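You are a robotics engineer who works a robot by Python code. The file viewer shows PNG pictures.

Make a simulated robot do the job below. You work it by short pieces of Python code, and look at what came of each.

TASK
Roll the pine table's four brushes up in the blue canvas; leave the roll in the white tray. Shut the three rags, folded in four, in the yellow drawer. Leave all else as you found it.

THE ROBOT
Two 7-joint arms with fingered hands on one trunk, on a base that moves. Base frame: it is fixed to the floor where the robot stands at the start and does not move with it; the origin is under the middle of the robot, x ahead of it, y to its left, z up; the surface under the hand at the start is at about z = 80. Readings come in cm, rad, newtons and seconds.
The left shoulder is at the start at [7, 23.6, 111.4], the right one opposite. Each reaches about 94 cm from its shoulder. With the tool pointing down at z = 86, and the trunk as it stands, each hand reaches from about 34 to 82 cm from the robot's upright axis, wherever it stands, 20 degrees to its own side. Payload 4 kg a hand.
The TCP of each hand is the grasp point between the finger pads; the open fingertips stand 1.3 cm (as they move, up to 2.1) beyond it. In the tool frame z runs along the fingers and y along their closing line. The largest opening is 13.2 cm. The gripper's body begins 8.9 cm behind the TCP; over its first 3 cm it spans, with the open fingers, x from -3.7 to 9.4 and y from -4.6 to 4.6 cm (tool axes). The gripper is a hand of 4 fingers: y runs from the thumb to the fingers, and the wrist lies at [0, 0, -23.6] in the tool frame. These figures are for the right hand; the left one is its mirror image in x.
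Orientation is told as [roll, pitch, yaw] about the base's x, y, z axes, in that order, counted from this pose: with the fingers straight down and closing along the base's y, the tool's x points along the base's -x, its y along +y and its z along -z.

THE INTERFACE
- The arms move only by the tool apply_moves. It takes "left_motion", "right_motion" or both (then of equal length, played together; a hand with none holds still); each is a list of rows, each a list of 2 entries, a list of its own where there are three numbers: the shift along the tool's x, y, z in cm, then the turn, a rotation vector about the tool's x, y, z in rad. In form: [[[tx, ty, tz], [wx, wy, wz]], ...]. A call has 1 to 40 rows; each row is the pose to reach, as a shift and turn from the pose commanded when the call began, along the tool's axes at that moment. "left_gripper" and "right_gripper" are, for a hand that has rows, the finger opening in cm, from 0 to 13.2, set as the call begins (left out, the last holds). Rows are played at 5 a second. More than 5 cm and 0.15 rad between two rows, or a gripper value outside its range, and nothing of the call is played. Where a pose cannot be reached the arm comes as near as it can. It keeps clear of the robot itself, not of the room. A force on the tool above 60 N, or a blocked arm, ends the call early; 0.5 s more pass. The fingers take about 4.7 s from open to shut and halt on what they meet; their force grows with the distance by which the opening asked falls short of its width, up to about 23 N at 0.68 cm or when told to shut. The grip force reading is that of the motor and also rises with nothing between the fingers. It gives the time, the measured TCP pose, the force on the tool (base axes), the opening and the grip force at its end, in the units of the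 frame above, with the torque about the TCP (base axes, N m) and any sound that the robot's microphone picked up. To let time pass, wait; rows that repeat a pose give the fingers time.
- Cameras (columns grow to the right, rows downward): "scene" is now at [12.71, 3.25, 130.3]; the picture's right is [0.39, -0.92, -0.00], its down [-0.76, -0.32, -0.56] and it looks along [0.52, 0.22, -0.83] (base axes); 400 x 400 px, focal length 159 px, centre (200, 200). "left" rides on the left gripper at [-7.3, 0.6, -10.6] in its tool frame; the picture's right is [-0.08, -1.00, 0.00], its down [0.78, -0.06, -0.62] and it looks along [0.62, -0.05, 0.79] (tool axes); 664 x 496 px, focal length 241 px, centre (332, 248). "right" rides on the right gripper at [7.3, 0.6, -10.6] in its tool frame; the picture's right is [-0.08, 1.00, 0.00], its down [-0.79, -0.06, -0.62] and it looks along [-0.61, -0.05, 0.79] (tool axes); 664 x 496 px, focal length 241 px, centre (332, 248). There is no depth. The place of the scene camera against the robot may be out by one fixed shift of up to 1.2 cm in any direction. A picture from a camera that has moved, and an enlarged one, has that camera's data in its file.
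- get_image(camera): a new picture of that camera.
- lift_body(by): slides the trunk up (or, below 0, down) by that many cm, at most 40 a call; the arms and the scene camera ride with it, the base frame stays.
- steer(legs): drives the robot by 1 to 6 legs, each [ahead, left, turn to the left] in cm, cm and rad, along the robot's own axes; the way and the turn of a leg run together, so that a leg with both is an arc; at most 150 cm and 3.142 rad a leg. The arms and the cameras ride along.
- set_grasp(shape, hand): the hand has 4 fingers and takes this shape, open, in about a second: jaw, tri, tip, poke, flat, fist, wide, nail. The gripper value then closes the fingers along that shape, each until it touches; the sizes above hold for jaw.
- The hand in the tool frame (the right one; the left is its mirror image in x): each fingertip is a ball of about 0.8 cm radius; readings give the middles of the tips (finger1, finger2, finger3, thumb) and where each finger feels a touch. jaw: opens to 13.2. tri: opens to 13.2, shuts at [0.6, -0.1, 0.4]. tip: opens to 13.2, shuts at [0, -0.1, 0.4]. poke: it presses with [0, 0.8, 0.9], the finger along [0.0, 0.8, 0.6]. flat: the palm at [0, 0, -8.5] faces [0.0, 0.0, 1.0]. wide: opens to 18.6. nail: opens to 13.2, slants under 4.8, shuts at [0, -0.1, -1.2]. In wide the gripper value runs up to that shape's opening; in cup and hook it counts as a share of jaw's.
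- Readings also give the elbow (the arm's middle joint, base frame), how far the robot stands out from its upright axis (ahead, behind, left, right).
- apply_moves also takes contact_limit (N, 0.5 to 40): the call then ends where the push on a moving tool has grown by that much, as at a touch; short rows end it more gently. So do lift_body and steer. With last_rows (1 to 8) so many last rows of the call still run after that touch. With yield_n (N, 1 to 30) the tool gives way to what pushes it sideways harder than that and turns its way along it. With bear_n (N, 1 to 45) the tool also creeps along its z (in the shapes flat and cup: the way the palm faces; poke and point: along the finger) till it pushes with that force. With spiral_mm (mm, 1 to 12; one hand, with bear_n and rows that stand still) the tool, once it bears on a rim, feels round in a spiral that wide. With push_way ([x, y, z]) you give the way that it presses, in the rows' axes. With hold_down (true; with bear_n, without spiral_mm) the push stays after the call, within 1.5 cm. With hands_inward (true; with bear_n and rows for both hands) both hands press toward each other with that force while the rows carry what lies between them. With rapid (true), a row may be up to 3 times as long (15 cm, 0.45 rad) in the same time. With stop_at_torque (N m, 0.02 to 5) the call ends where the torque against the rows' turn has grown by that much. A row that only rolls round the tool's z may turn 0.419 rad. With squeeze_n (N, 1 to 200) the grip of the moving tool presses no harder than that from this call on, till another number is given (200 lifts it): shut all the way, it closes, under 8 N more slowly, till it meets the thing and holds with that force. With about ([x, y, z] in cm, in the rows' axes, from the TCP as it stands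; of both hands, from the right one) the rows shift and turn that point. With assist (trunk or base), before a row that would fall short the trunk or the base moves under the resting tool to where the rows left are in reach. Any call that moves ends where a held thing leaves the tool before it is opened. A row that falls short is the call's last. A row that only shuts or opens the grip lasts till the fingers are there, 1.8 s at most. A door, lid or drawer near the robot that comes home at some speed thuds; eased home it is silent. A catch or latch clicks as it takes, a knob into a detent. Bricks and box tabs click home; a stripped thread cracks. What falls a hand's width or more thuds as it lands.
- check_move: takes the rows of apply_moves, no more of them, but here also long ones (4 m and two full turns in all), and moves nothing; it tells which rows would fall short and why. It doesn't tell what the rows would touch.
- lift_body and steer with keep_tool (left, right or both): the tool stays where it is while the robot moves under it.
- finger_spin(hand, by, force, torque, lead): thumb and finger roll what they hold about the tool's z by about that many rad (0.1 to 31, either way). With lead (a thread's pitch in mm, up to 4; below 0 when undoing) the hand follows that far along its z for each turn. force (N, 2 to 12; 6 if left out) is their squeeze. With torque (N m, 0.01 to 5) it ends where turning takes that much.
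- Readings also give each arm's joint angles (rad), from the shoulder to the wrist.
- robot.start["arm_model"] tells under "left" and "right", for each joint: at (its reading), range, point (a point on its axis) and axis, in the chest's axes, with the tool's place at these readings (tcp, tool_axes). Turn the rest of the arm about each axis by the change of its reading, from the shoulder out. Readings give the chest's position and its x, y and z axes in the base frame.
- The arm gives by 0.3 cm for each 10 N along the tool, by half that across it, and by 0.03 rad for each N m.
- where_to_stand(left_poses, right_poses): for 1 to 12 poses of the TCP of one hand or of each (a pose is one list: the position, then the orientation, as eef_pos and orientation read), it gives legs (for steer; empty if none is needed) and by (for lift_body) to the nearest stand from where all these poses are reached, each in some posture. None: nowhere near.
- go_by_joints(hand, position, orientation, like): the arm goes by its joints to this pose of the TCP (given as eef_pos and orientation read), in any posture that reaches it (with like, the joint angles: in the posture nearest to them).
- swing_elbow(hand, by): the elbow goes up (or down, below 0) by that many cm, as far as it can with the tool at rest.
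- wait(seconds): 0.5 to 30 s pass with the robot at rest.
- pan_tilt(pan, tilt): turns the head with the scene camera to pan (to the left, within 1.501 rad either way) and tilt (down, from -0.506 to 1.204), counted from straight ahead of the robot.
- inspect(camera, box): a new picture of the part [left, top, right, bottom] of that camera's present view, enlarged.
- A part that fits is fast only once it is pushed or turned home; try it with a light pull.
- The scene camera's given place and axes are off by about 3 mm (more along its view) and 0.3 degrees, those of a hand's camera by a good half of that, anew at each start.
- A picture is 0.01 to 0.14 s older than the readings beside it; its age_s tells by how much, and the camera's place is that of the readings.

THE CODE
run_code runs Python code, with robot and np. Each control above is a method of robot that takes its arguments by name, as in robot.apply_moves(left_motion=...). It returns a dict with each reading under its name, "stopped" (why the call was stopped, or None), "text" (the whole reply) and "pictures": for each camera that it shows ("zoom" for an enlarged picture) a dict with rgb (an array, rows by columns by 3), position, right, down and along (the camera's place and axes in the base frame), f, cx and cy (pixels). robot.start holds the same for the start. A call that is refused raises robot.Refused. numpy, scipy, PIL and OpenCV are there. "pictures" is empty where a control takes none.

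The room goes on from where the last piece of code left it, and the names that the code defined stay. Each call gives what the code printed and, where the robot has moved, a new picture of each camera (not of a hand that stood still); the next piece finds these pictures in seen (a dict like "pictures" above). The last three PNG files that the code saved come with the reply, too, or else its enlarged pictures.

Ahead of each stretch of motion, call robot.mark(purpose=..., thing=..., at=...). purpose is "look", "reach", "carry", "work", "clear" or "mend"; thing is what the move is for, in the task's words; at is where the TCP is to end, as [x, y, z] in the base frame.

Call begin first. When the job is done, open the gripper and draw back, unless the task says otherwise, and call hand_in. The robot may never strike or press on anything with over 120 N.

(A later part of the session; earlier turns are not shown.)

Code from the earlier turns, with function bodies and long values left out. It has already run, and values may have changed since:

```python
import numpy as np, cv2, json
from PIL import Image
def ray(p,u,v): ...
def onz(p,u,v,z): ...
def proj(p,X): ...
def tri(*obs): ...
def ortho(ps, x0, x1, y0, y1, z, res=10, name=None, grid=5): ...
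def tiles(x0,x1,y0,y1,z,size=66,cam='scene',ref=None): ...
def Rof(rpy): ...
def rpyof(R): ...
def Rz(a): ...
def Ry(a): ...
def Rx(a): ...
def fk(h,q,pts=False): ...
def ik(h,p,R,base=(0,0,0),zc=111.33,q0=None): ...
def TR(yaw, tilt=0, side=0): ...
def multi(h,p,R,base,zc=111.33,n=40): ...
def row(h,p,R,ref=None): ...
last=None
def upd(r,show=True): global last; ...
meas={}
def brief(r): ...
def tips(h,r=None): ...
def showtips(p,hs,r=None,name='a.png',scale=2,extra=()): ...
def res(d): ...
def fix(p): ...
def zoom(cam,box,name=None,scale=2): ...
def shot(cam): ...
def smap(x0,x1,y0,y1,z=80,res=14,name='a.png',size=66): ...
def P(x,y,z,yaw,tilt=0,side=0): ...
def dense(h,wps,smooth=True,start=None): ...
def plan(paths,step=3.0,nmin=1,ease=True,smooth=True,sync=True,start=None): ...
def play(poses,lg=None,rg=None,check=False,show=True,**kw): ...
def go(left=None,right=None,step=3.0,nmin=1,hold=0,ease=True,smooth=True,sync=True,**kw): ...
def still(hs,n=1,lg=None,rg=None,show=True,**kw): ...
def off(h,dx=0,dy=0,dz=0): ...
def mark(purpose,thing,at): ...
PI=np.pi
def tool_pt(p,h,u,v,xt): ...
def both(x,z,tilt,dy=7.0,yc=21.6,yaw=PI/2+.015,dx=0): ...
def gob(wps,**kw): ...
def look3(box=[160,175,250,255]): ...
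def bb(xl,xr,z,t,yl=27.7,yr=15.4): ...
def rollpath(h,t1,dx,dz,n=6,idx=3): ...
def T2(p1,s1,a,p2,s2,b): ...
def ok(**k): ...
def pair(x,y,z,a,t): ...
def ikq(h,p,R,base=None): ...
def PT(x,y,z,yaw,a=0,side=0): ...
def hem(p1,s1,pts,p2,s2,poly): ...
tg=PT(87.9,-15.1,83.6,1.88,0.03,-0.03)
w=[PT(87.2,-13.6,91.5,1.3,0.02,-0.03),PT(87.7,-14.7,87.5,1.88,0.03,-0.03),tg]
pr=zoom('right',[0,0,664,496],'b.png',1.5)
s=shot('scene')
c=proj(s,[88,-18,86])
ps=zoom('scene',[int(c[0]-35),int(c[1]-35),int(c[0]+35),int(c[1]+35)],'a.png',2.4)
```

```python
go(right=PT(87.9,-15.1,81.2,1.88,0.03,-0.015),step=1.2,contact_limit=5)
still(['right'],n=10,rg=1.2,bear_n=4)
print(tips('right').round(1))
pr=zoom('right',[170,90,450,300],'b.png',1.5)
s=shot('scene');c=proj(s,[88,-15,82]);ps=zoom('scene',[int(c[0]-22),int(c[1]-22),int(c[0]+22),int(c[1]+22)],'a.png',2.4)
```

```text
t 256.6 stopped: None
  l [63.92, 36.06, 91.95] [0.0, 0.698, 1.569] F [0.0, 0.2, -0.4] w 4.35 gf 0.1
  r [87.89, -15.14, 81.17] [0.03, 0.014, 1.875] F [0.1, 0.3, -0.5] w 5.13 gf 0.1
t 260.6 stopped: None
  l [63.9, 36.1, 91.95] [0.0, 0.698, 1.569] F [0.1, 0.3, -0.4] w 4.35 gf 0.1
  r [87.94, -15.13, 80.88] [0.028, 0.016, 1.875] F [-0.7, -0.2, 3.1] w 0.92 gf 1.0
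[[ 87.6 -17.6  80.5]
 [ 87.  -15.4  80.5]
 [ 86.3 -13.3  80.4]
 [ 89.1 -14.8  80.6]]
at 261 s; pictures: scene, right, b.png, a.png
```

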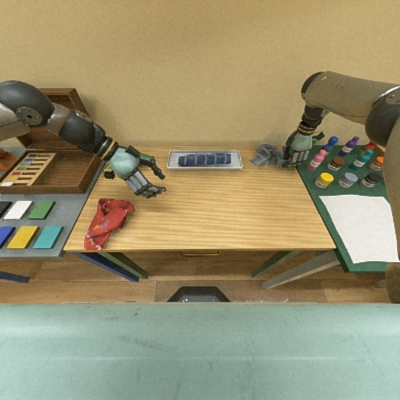

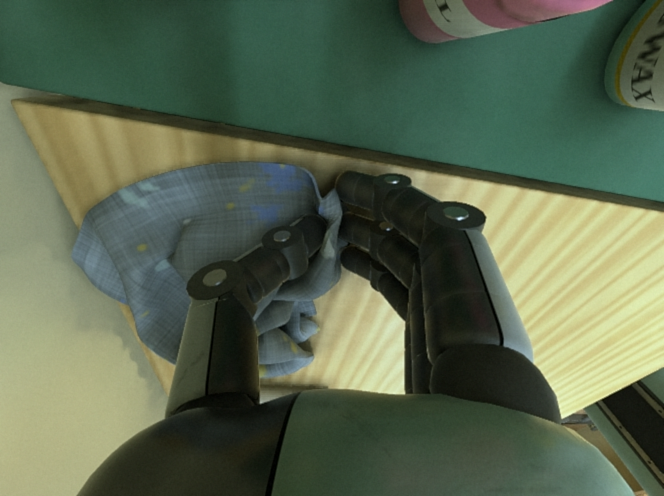

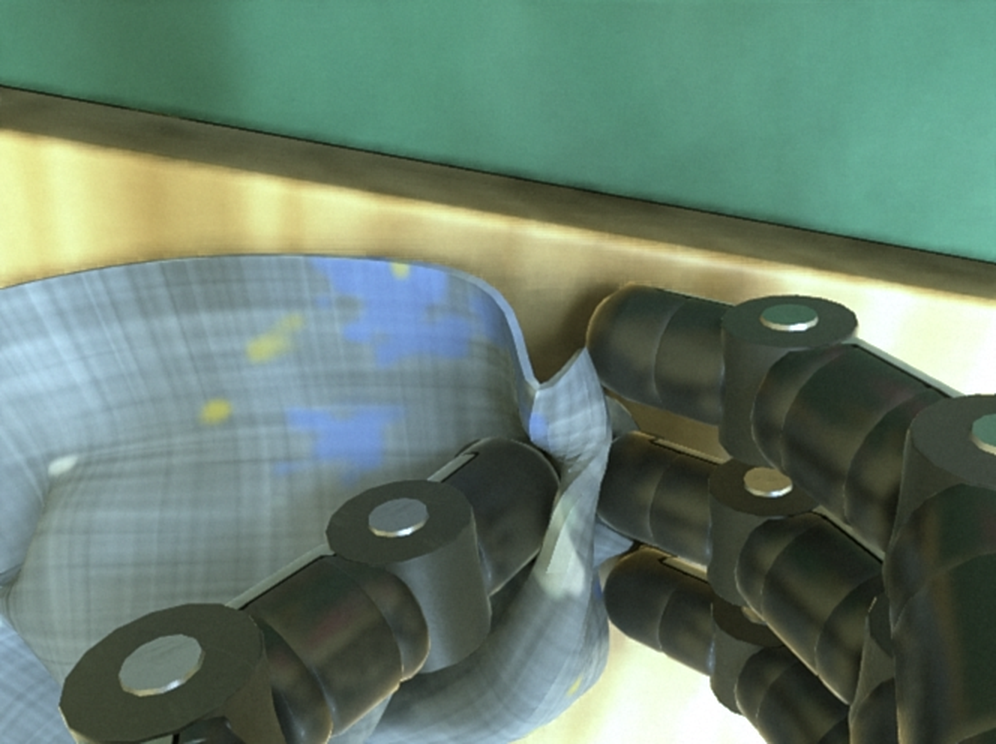

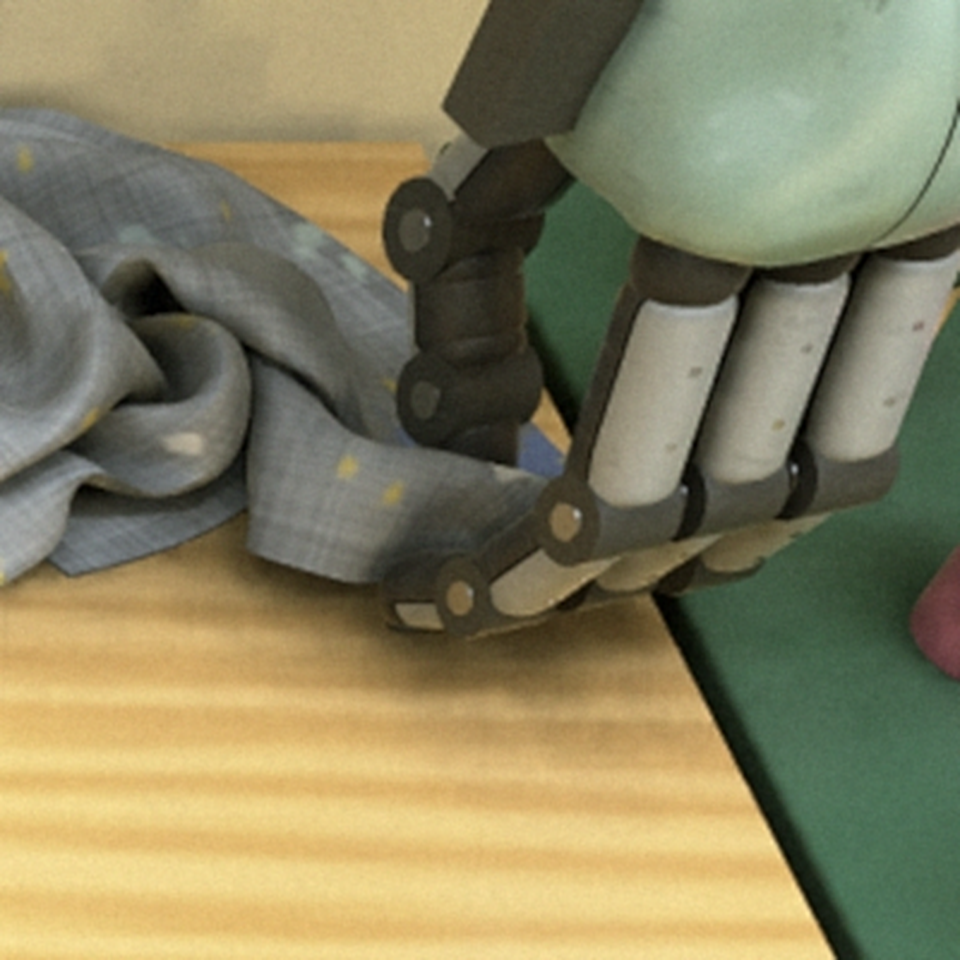

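```python
w=[PT(87.8,-15.0,84,1.875,0.03),PT(87,-13,95,1.8,0.02),PT(81,-7,108,1.68),PT(68,4,114,PI/2)]
if ok(right=w):
    go(right=off('right',0,0,0.15),nmin=1,hold=3,rg=0,squeeze_n=14,show=True)
    mark('carry','grey rag',[68,4,114])
    go(right=w,step=2.5)
    s=shot('scene');c=proj(s,[68,4,98]);ps=zoom('scene',[int(c[0]-65),int(c[1]-65),int(c[0]+65),int(c[1]+65)],'a.png',2.4)
    pl=zoom('left',[0,0,664,496],'b.png',1.5)
```

```text
right hand would fall short: row 9, 10 (row 9: joint 3, 5 at its end (1 is at the shoulder); short by 1.1 cm and 0.017 rad; another posture of the arm reaches the last pose; with assist the robot looks for a place from which the rows are in reach)
right fingertips at the last pose, as now bent (base frame): [[66.8, 1.6, 113.2], [66.9, 3.9, 113.3], [66.8, 6.2, 113.3], [69.1, 3.9, 113.5]]
at 261 s; pictures: scene
```

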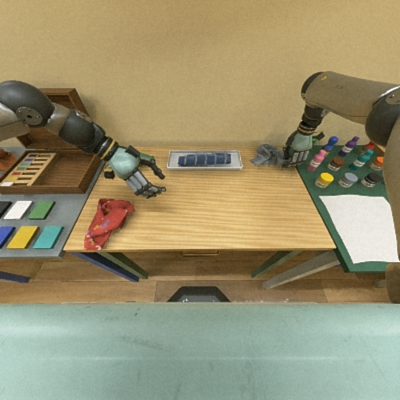

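```python
w=[PT(87.6,-14.9,84,1.875,0.03),PT(84.5,-12.5,94,1.8,0.0),PT(77,-6,106,1.68,-0.05),PT(68,4,113,PI/2,-0.05)]
if ok(right=w):
    go(right=off('right',0,0,0.15),nmin=1,hold=3,rg=0,squeeze_n=14,show=True)
    mark('carry','grey rag',[68,4,113])
    go(right=w,step=2.5)
    s=shot('scene');c=proj(s,[68,4,98]);ps=zoom('scene',[int(c[0]-65),int(c[1]-65),int(c[0]+65),int(c[1]+65)],'a.png',2.4)
    pl=zoom('left',[0,0,664,496],'b.png',1.5)
```

```text
t 261.7 stopped: None
  l [63.91, 36.09, 91.96] [0.0, 0.698, 1.569] F [-0.1, 0.5, -0.3] w 4.35 gf 0.1
  r [87.96, -15.12, 80.91] [0.03, 0.016, 1.875] F [0.6, 0.1, 1.8] w 0.58 gf 14.2
t 266.9 stopped: None
  l [63.92, 36.11, 91.94] [0.0, 0.698, 1.569] F [0.0, 0.2, -0.1] w 4.35 gf 0.1
  r [67.9, 3.84, 112.88] [-0.05, 0.0, 1.571] F [-0.3, -0.1, -1.2] w 0.31 gf 14.6
at 268 s; pictures: scene, right, a.png, b.png
```

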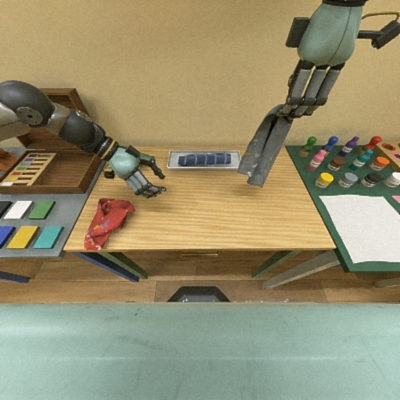

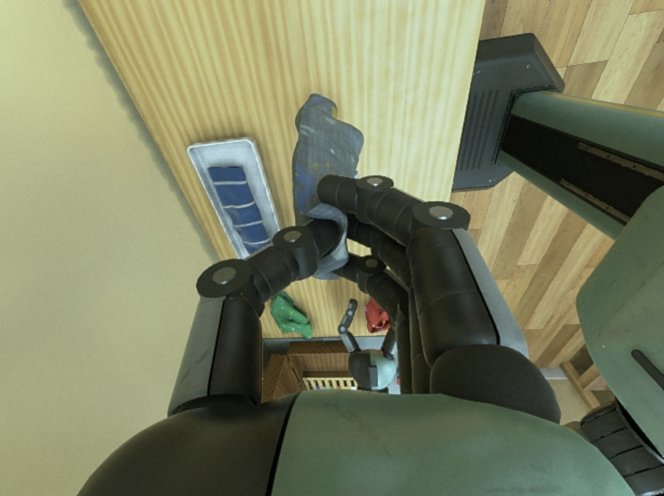

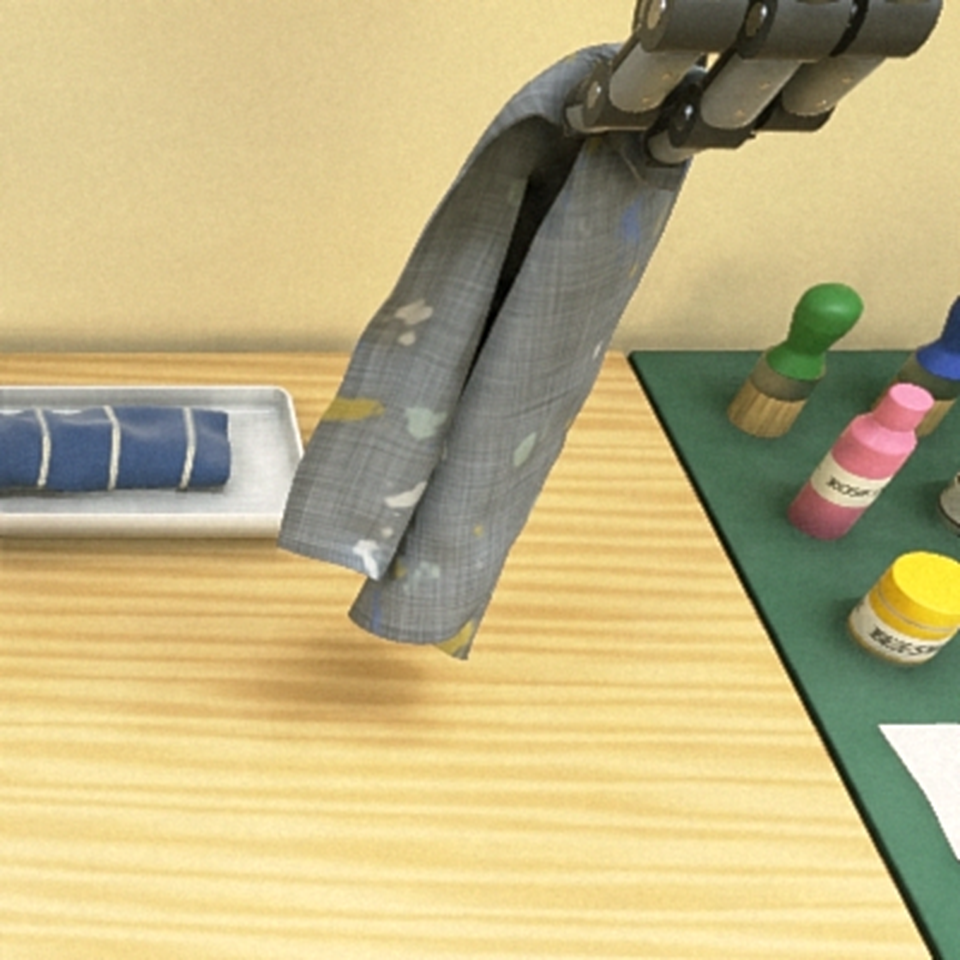

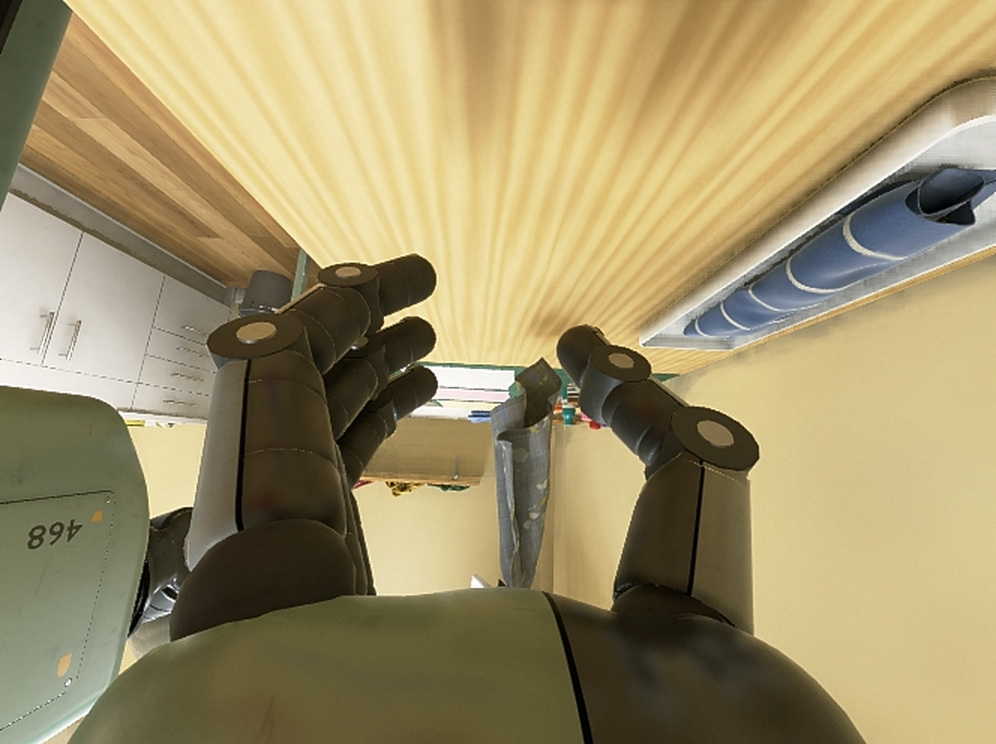

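```python
def zat(cam,X,half,name,scale=None,rot=False):
    s=shot(cam);c=proj(s,X);h,w=s['rgb'].shape[:2]
    hx=half;hy=half if cam=='scene' else half*h/w
    box=[int(round(c[0]-hx)),int(round(c[1]-hy)),int(round(c[0]+hx)),int(round(c[1]+hy))]
    dx=max(0,-box[0])-max(0,box[2]-w);dy=max(0,-box[1])-max(0,box[3]-h)
    box=[box[0]+dx,box[1]+dy,box[2]+dx,box[3]+dy]
    return zoom(cam,box,name,scale or (2.4 if cam=='scene' else 1.5))
ps=zat('scene',[68,5,93],33,'a.png')
pl=zat('left',[68,5,94],85,'b.png')
pr=zat('right',[68,4,92],70,'c.png')
```

```text
at 269 s; pictures: a.png, b.png, c.png
```

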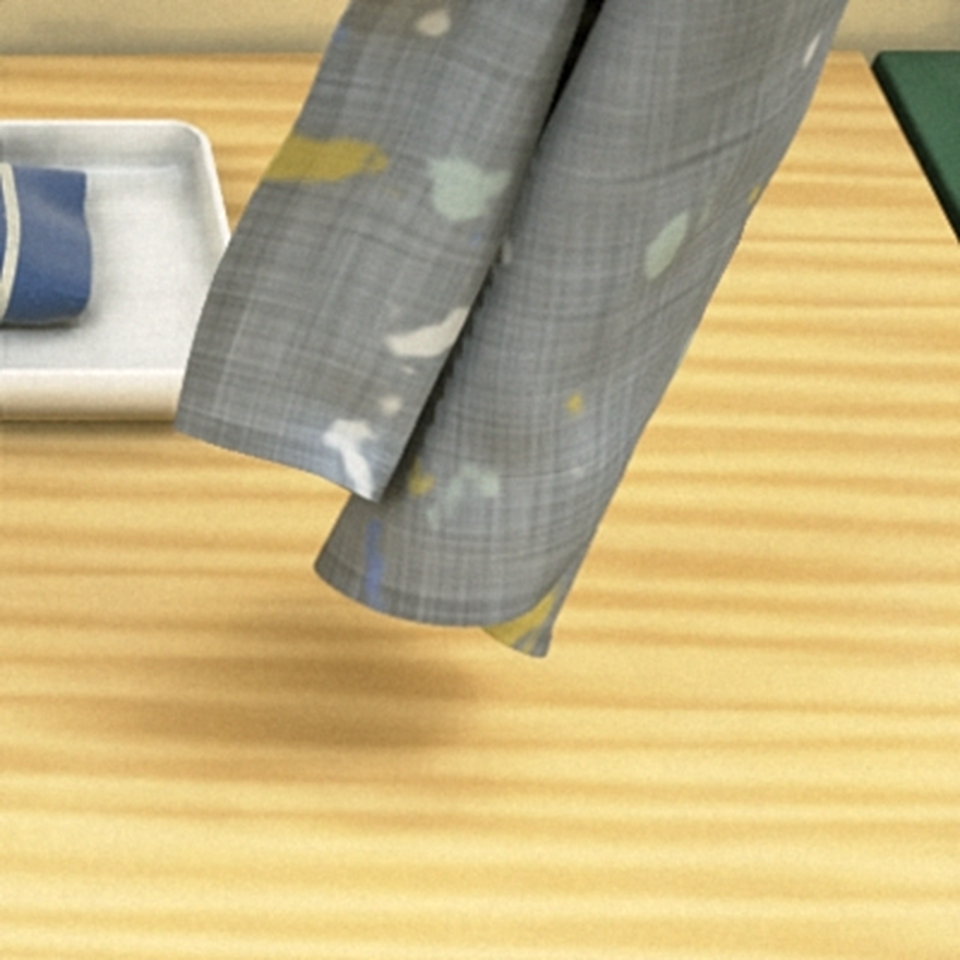

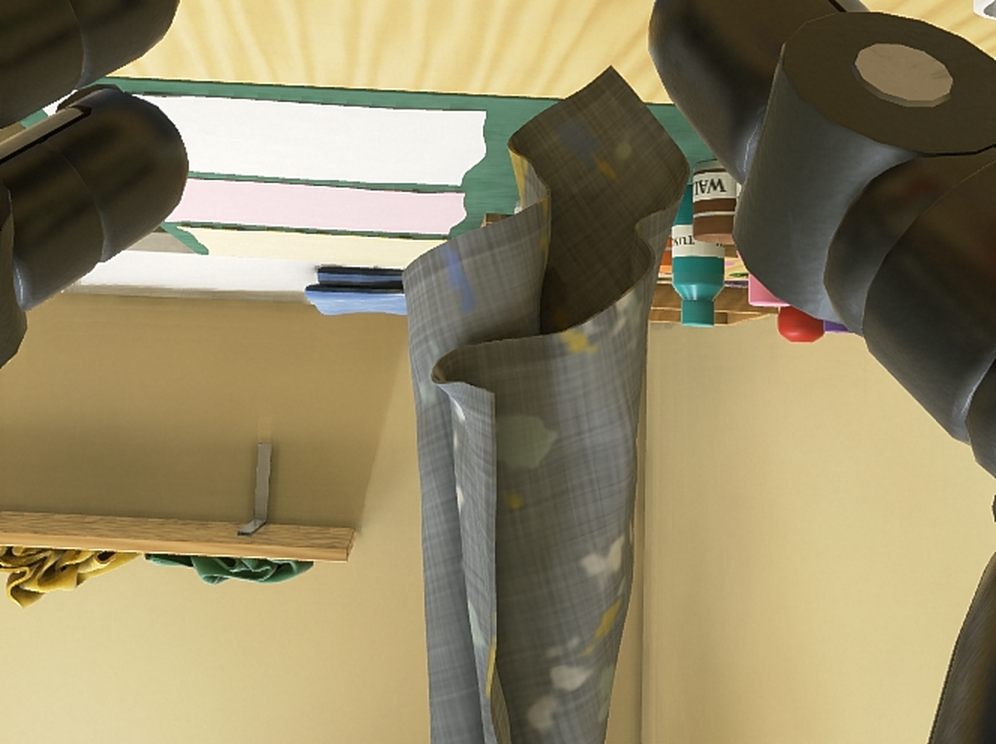

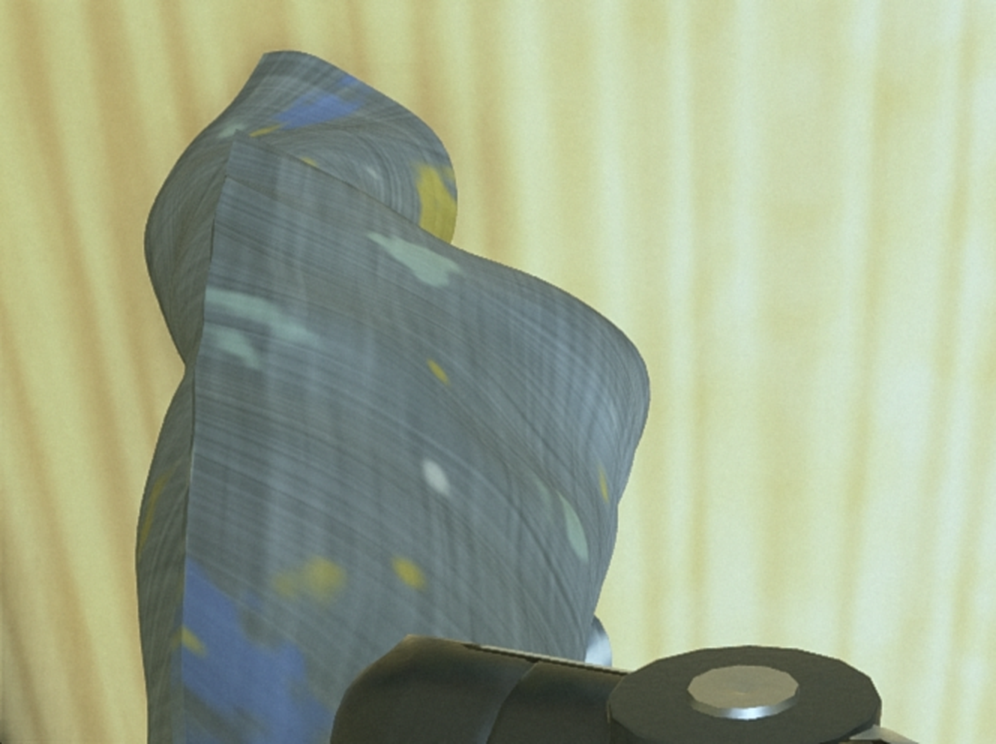

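```python
for n,a,b in [('G4',(177,428),(495,392)),('fold',(378,500),(437,378)),('yellow',(280,160),(492,670)),('G2',(547,657),(611,66)),('blue',(376,605),(450,248))]:
    print(n,T2(ps,2.4,a,pl,1.5,b))
G4=T2(ps,2.4,(177,428),pl,1.5,(495,392))[0]
print(np.linalg.norm(G4-meas['right'][0]))
```

```text
G4 (array([67.31, 11.96, 94.82]), 0.17)
fold (array([66.  ,  7.75, 94.34]), 0.05)
yellow (array([ 67.57,  11.26, 101.63]), 0.17)
G2 (array([72.17, -0.69, 82.59]), 0.15)
blue (array([66.32,  6.77, 90.56]), 0.12)
19.81025239617103
at 269 s; pictures: none, as the robot has not moved
```

```python
tg=PT(67.0,10.5,96.7,PI/2-0.15,0,-1.05)
pre=(tg[0]-6*tg[1][:,2],tg[1])
if ok(left=[pre,tg]):
    mark('reach','grey rag',tg[0])
    go(left=[pre,tg],step=3,lg=3.4)
    pl=zoom('left',[170,90,490,330],'b.png',1.5)
    ps=zat('scene',[68,9,97],33,'a.png')
    print(tips('left').round(1))
```

```text
t 271.7 stopped: None
  l [67.02, 10.44, 96.7] [0.0, 1.047, 1.423] F [0.1, 0.4, -0.5] w 3.4 gf 0.2
  r [67.88, 3.75, 112.83] [-0.05, -0.002, 1.571] F [-0.2, 0.4, -1.1] w 0.31 gf 13.7
[[64.6 11.5 94.5]
 [64.4 10.4 96.4]
 [64.4  9.3 98.4]
 [69.7  9.7 96.4]]
at 272 s; pictures: scene, left, b.png, a.png
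```

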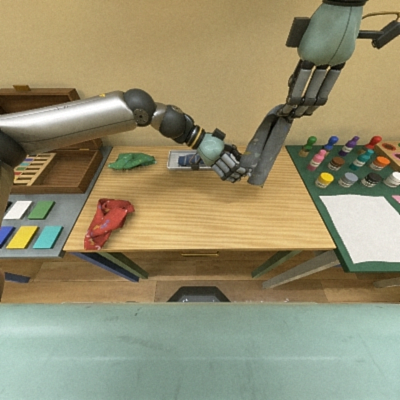

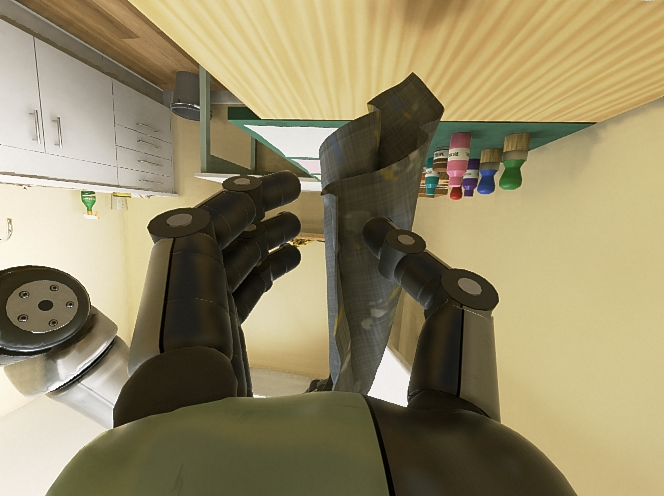

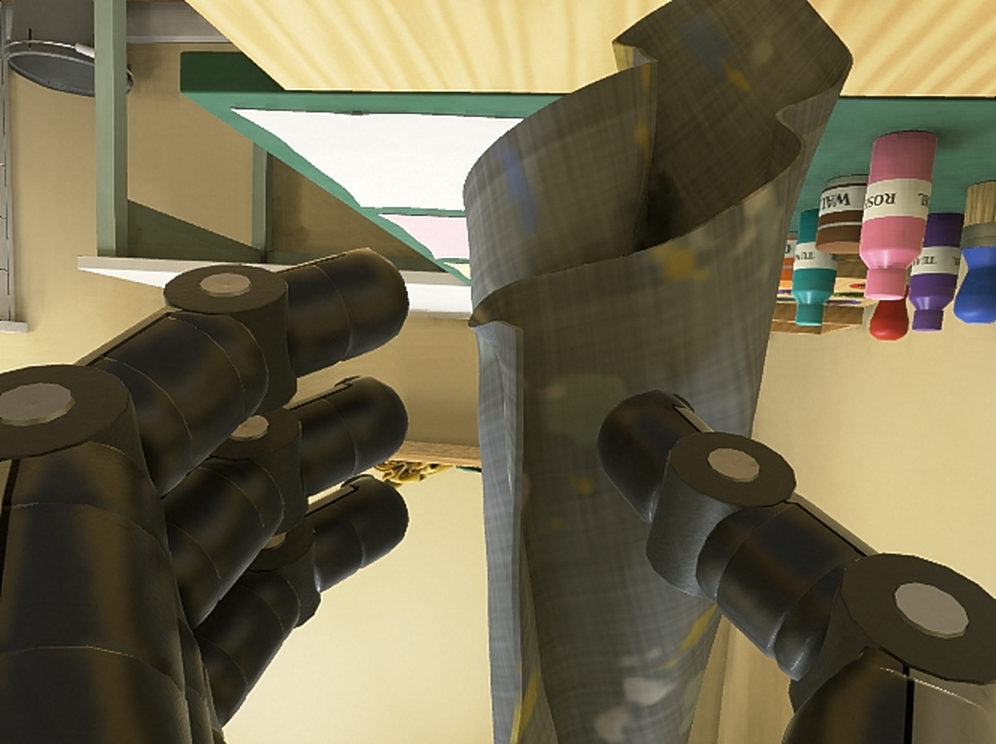

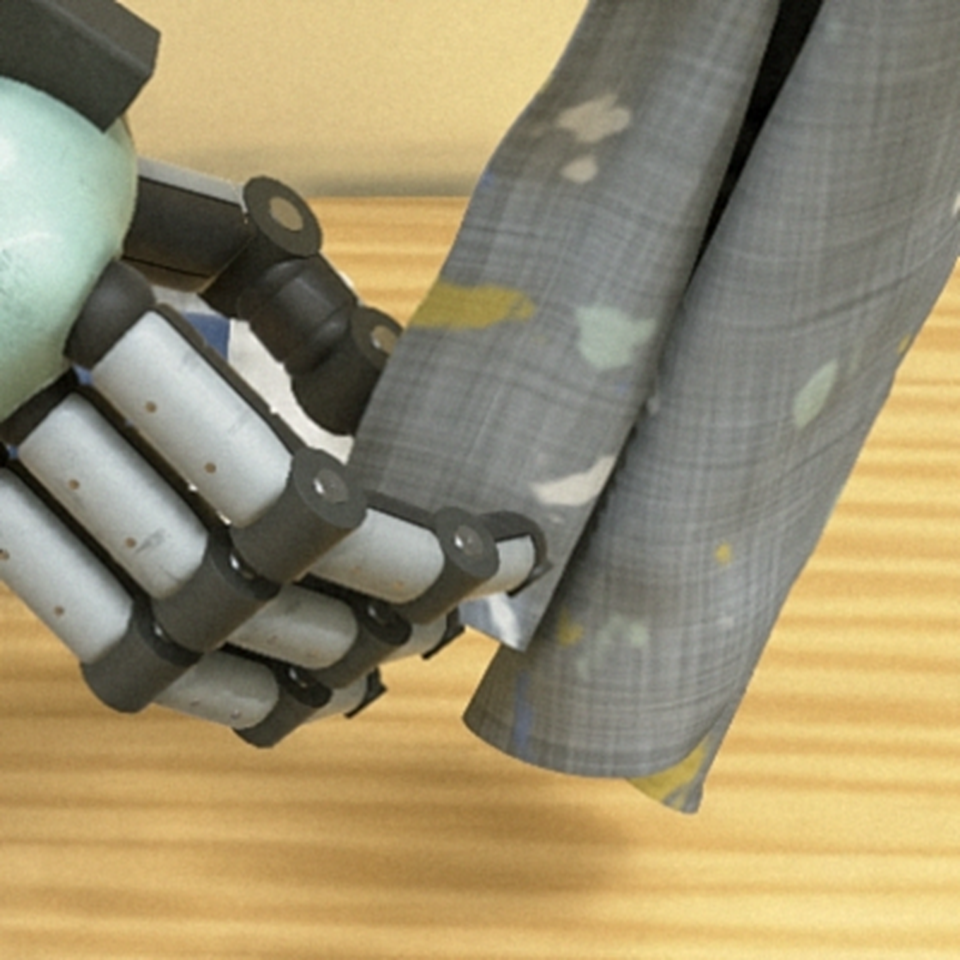

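```python
L=[PT(64,12,102,PI/2-0.08,0,-0.65),PT(58,11,107,PI/2,0,-0.2)]
Rr=[PT(64.5,0,110.5,PI/2,-0.03,0.05),PT(58,-4.5,107,PI/2,0,0.15)]
if ok(left=L,right=Rr):
    r=still(['left'],n=6,lg=0,squeeze_n=14)
    if r['left_gripper_force']>10 and r['left_grip_width']>0.05:
        mark('work','grey rag',[58,11,107])
        go(left=L,right=Rr,step=2.2)
    ps=zat('scene',[58,3,98],75,'a.png')
    pl=zoom('left',[0,0,664,496],'b.png',1.5)
```

```text
t 275.1 stopped: None
  l [67.03, 10.45, 96.72] [-0.002, 1.047, 1.421] F [0.1, 0.3, -0.1] w 0.0 gf 14.3
  r [67.88, 3.76, 112.82] [-0.05, 0.0, 1.571] F [-0.1, 0.4, -1.3] w 0.27 gf 14.2
at 276 s; pictures: scene, left, a.png, b.png
```

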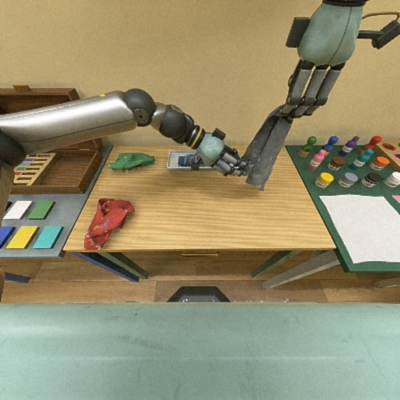

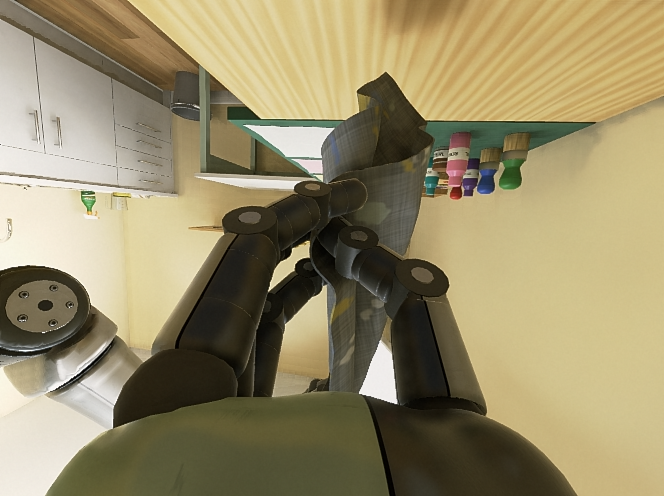

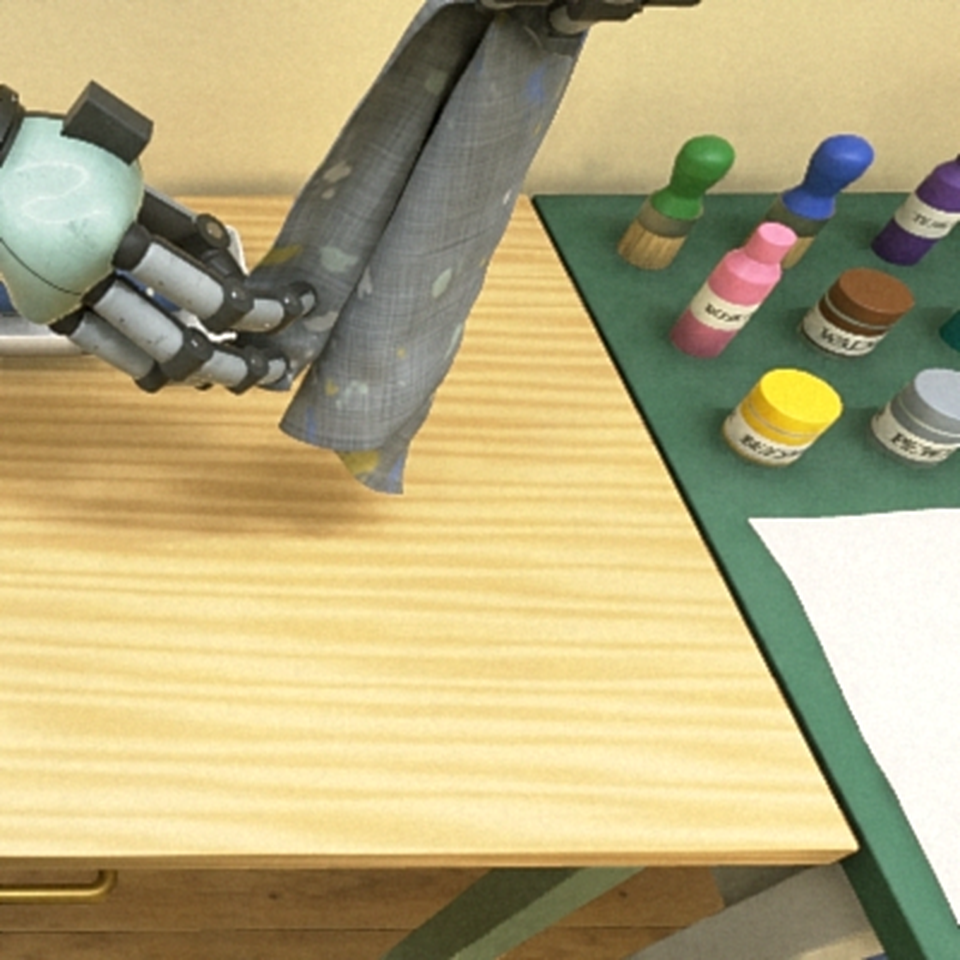

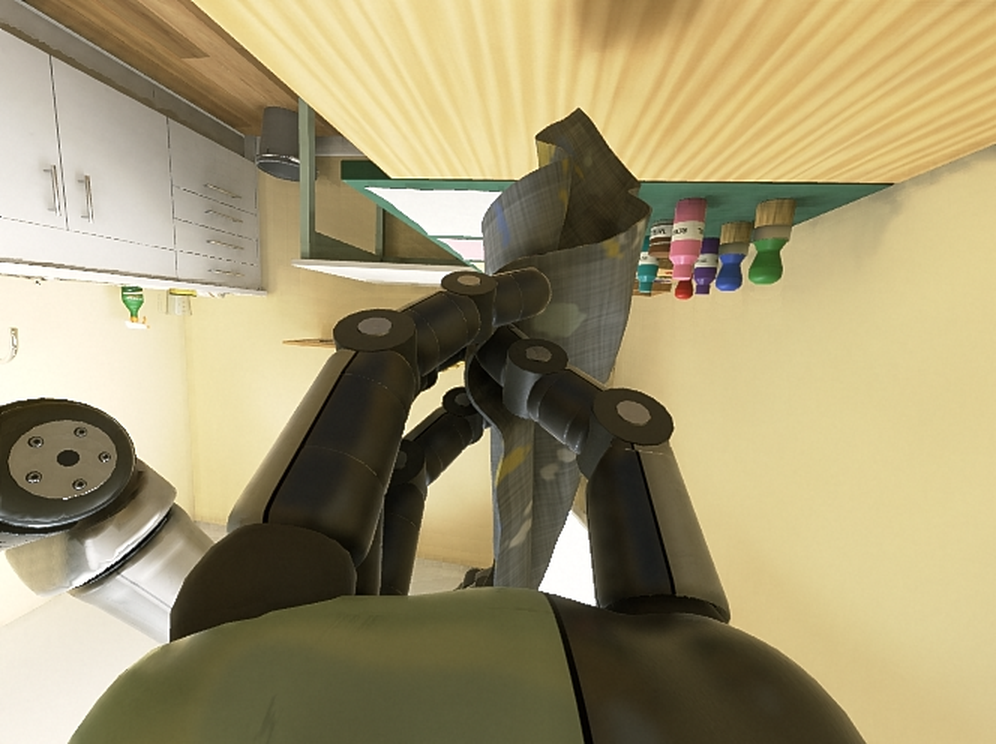

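```python
if ok(left=L,right=Rr):
    mark('work','grey rag',[58,11,107])
    go(left=L,right=Rr,step=2.2)
    ps=zat('scene',[58,3,98],75,'a.png')
    pl=zoom('left',[0,0,664,496],'b.png',1.5)
```

```text
t 279.5 stopped: None
  l [58.0, 10.98, 107.03] [0.004, 0.204, 1.567] F [-0.3, 0.4, -0.1] w 0.0 gf 13.4
  r [57.98, -4.47, 106.98] [-0.004, -0.148, 1.576] F [0.0, -0.1, -0.5] w 0.27 gf 14.0
at 280 s; pictures: scene, right, left, a.png, b.png
```

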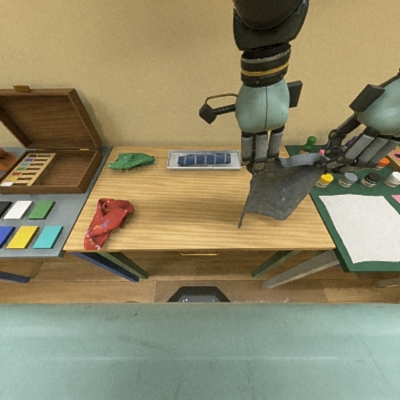

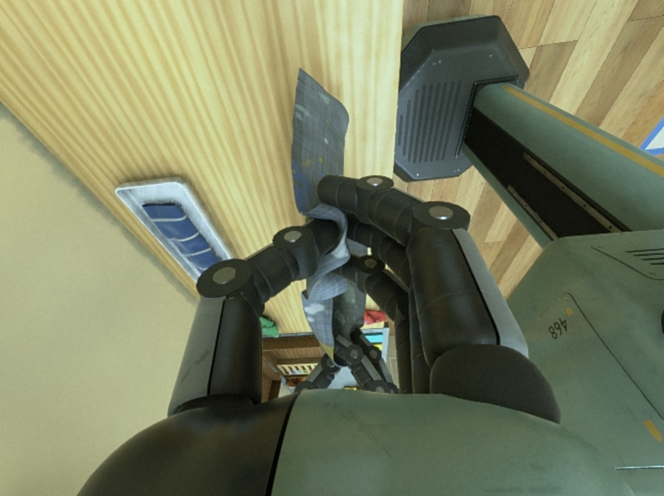

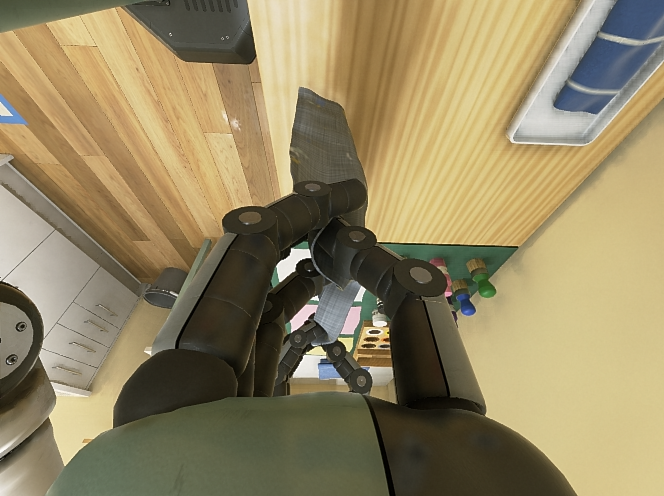

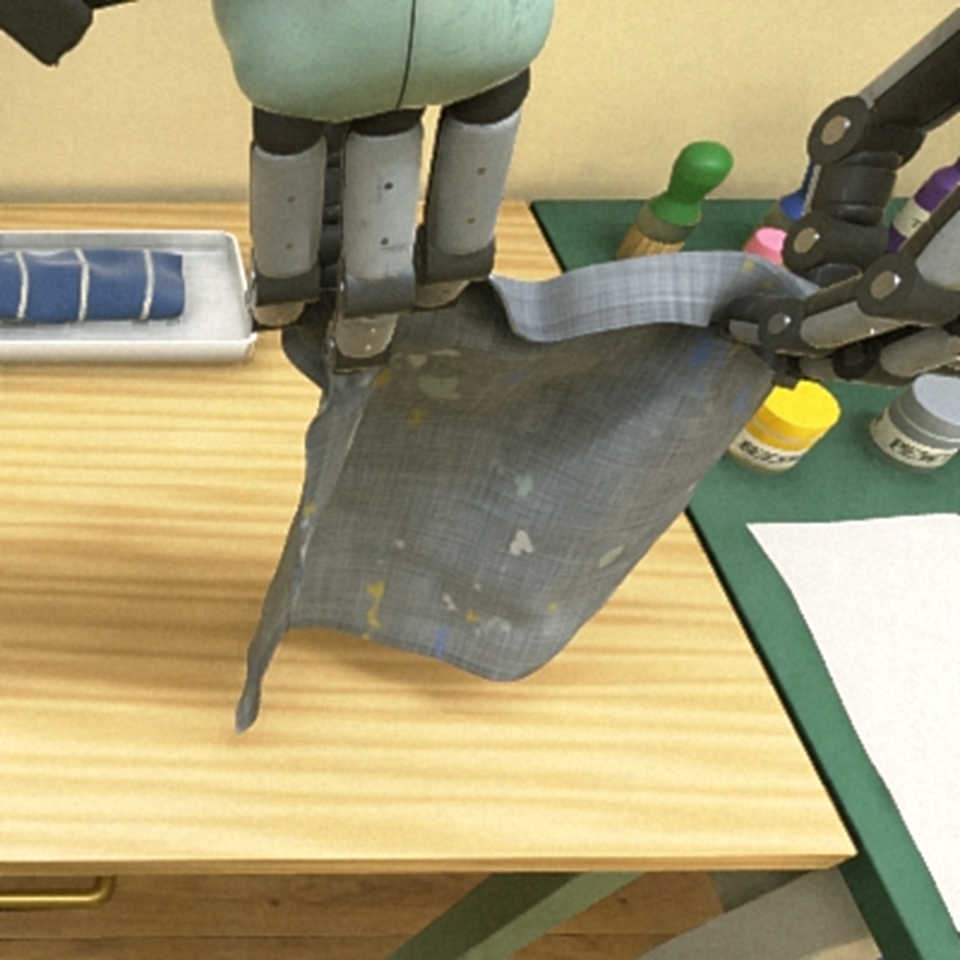

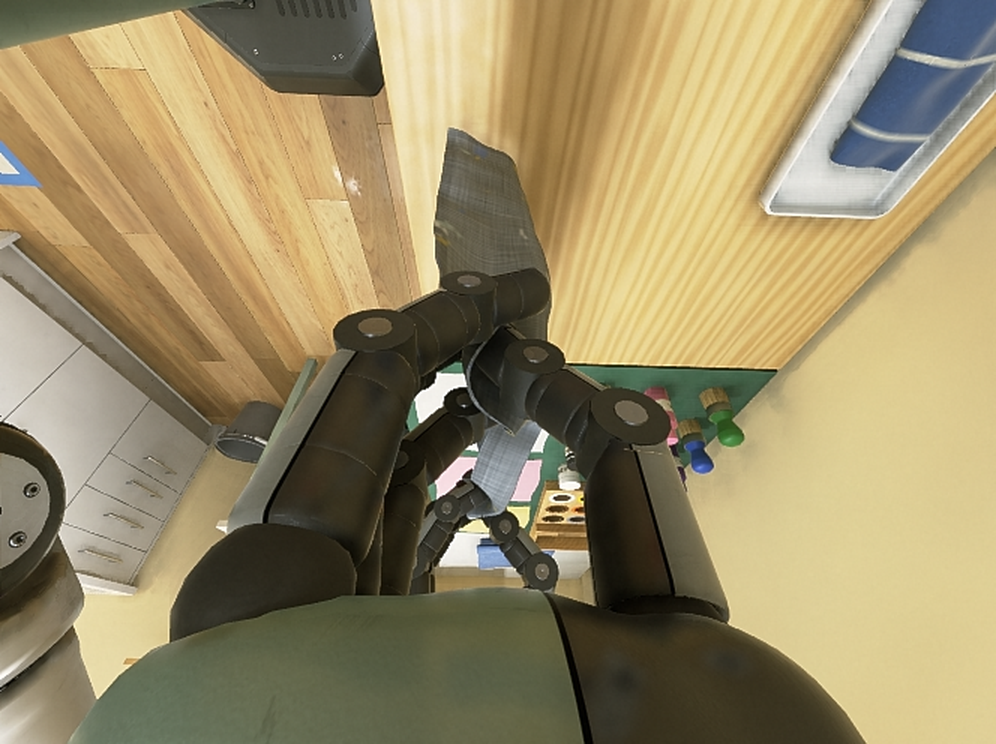

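```python
print(T2(ps,2.4,(243,731),pl,1.5,(449,128)))
ps2=zat('scene',[58,3,106],45,'a.png')
pr=zoom('right',[200,40,480,380],'b.png',1.5)
pl2=zoom('left',[200,60,480,380],'c.png',1.5)
print(pr['rgb'].shape,pl2['rgb'].shape)
```

```text
(array([53.65, 10.28, 83.23]), 0.35)
(496, 664, 3) (496, 664, 3)
at 282 s; pictures: a.png, b.png, c.png
```

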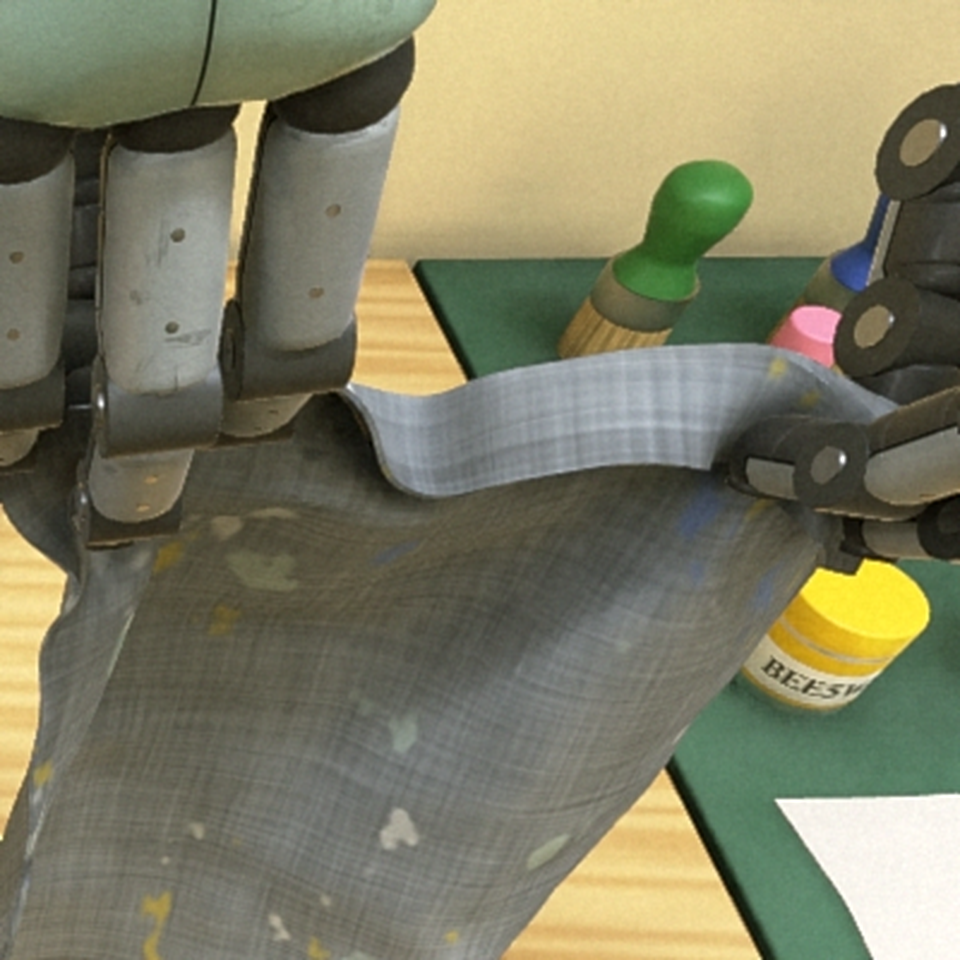

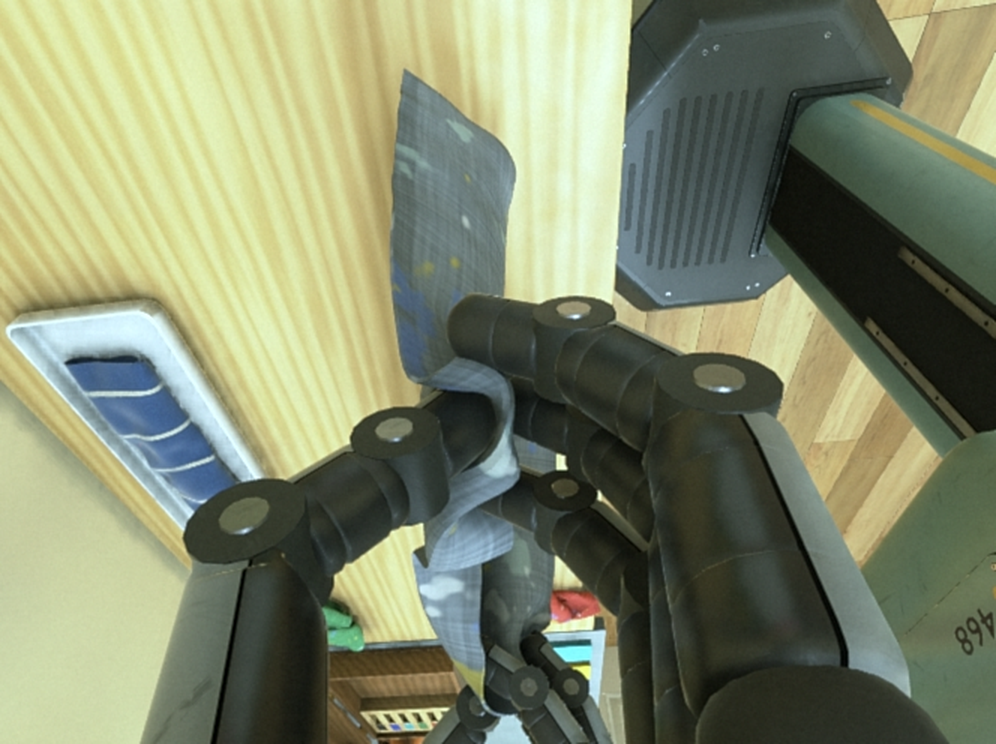

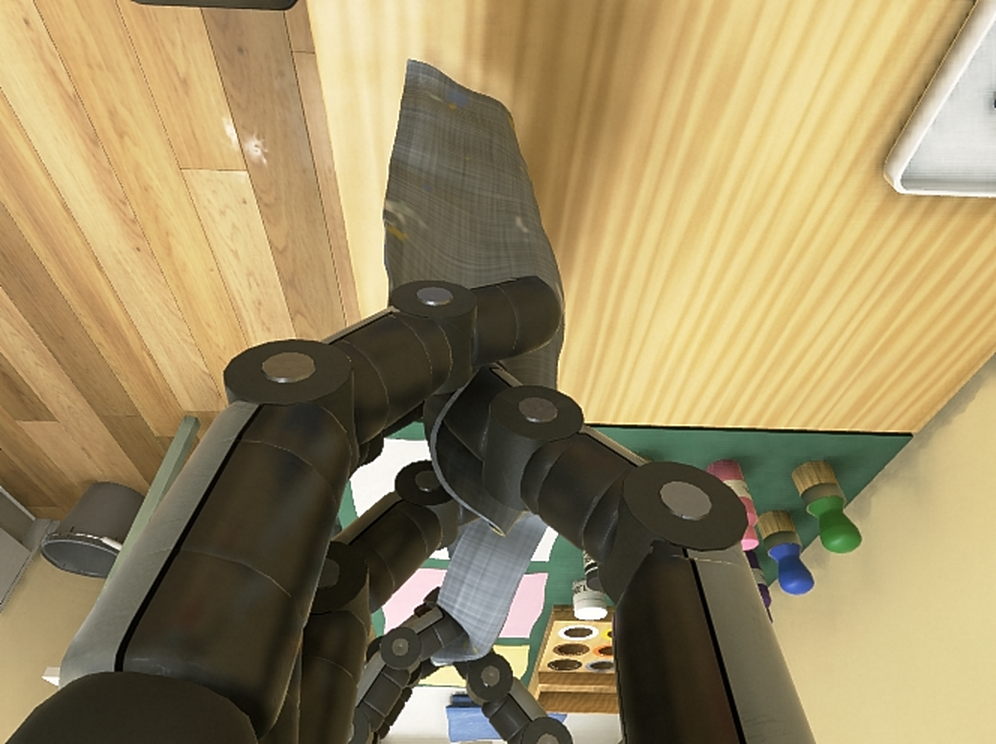

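```python
L=PT(58,12.2,106,PI/2-0.2,0,0.05);Rr=PT(58,-5.6,106,PI/2-0.2,0,-0.05)
if ok(left=L,right=Rr):
    mark('work','grey rag',[58,12.2,106])
    go(left=L,right=Rr,step=1.2)
    ps=zat('scene',[58,3,98],75,'a.png')
    pl=zoom('left',[200,30,480,380],'b.png',1.5);pr=zoom('right',[200,30,480,380],'c.png',1.5)
```

```text
t 284.5 stopped: None
  l [58.01, 12.19, 105.96] [0.0, -0.05, 1.374] F [0.1, -0.1, -0.2] w 0.0 gf 13.3
  r [58.04, -5.57, 105.97] [0.0, 0.042, 1.373] F [0.3, 0.3, -0.5] w 0.27 gf 14.2
at 285 s; pictures: scene, right, left, a.png, b.png, c.png
```

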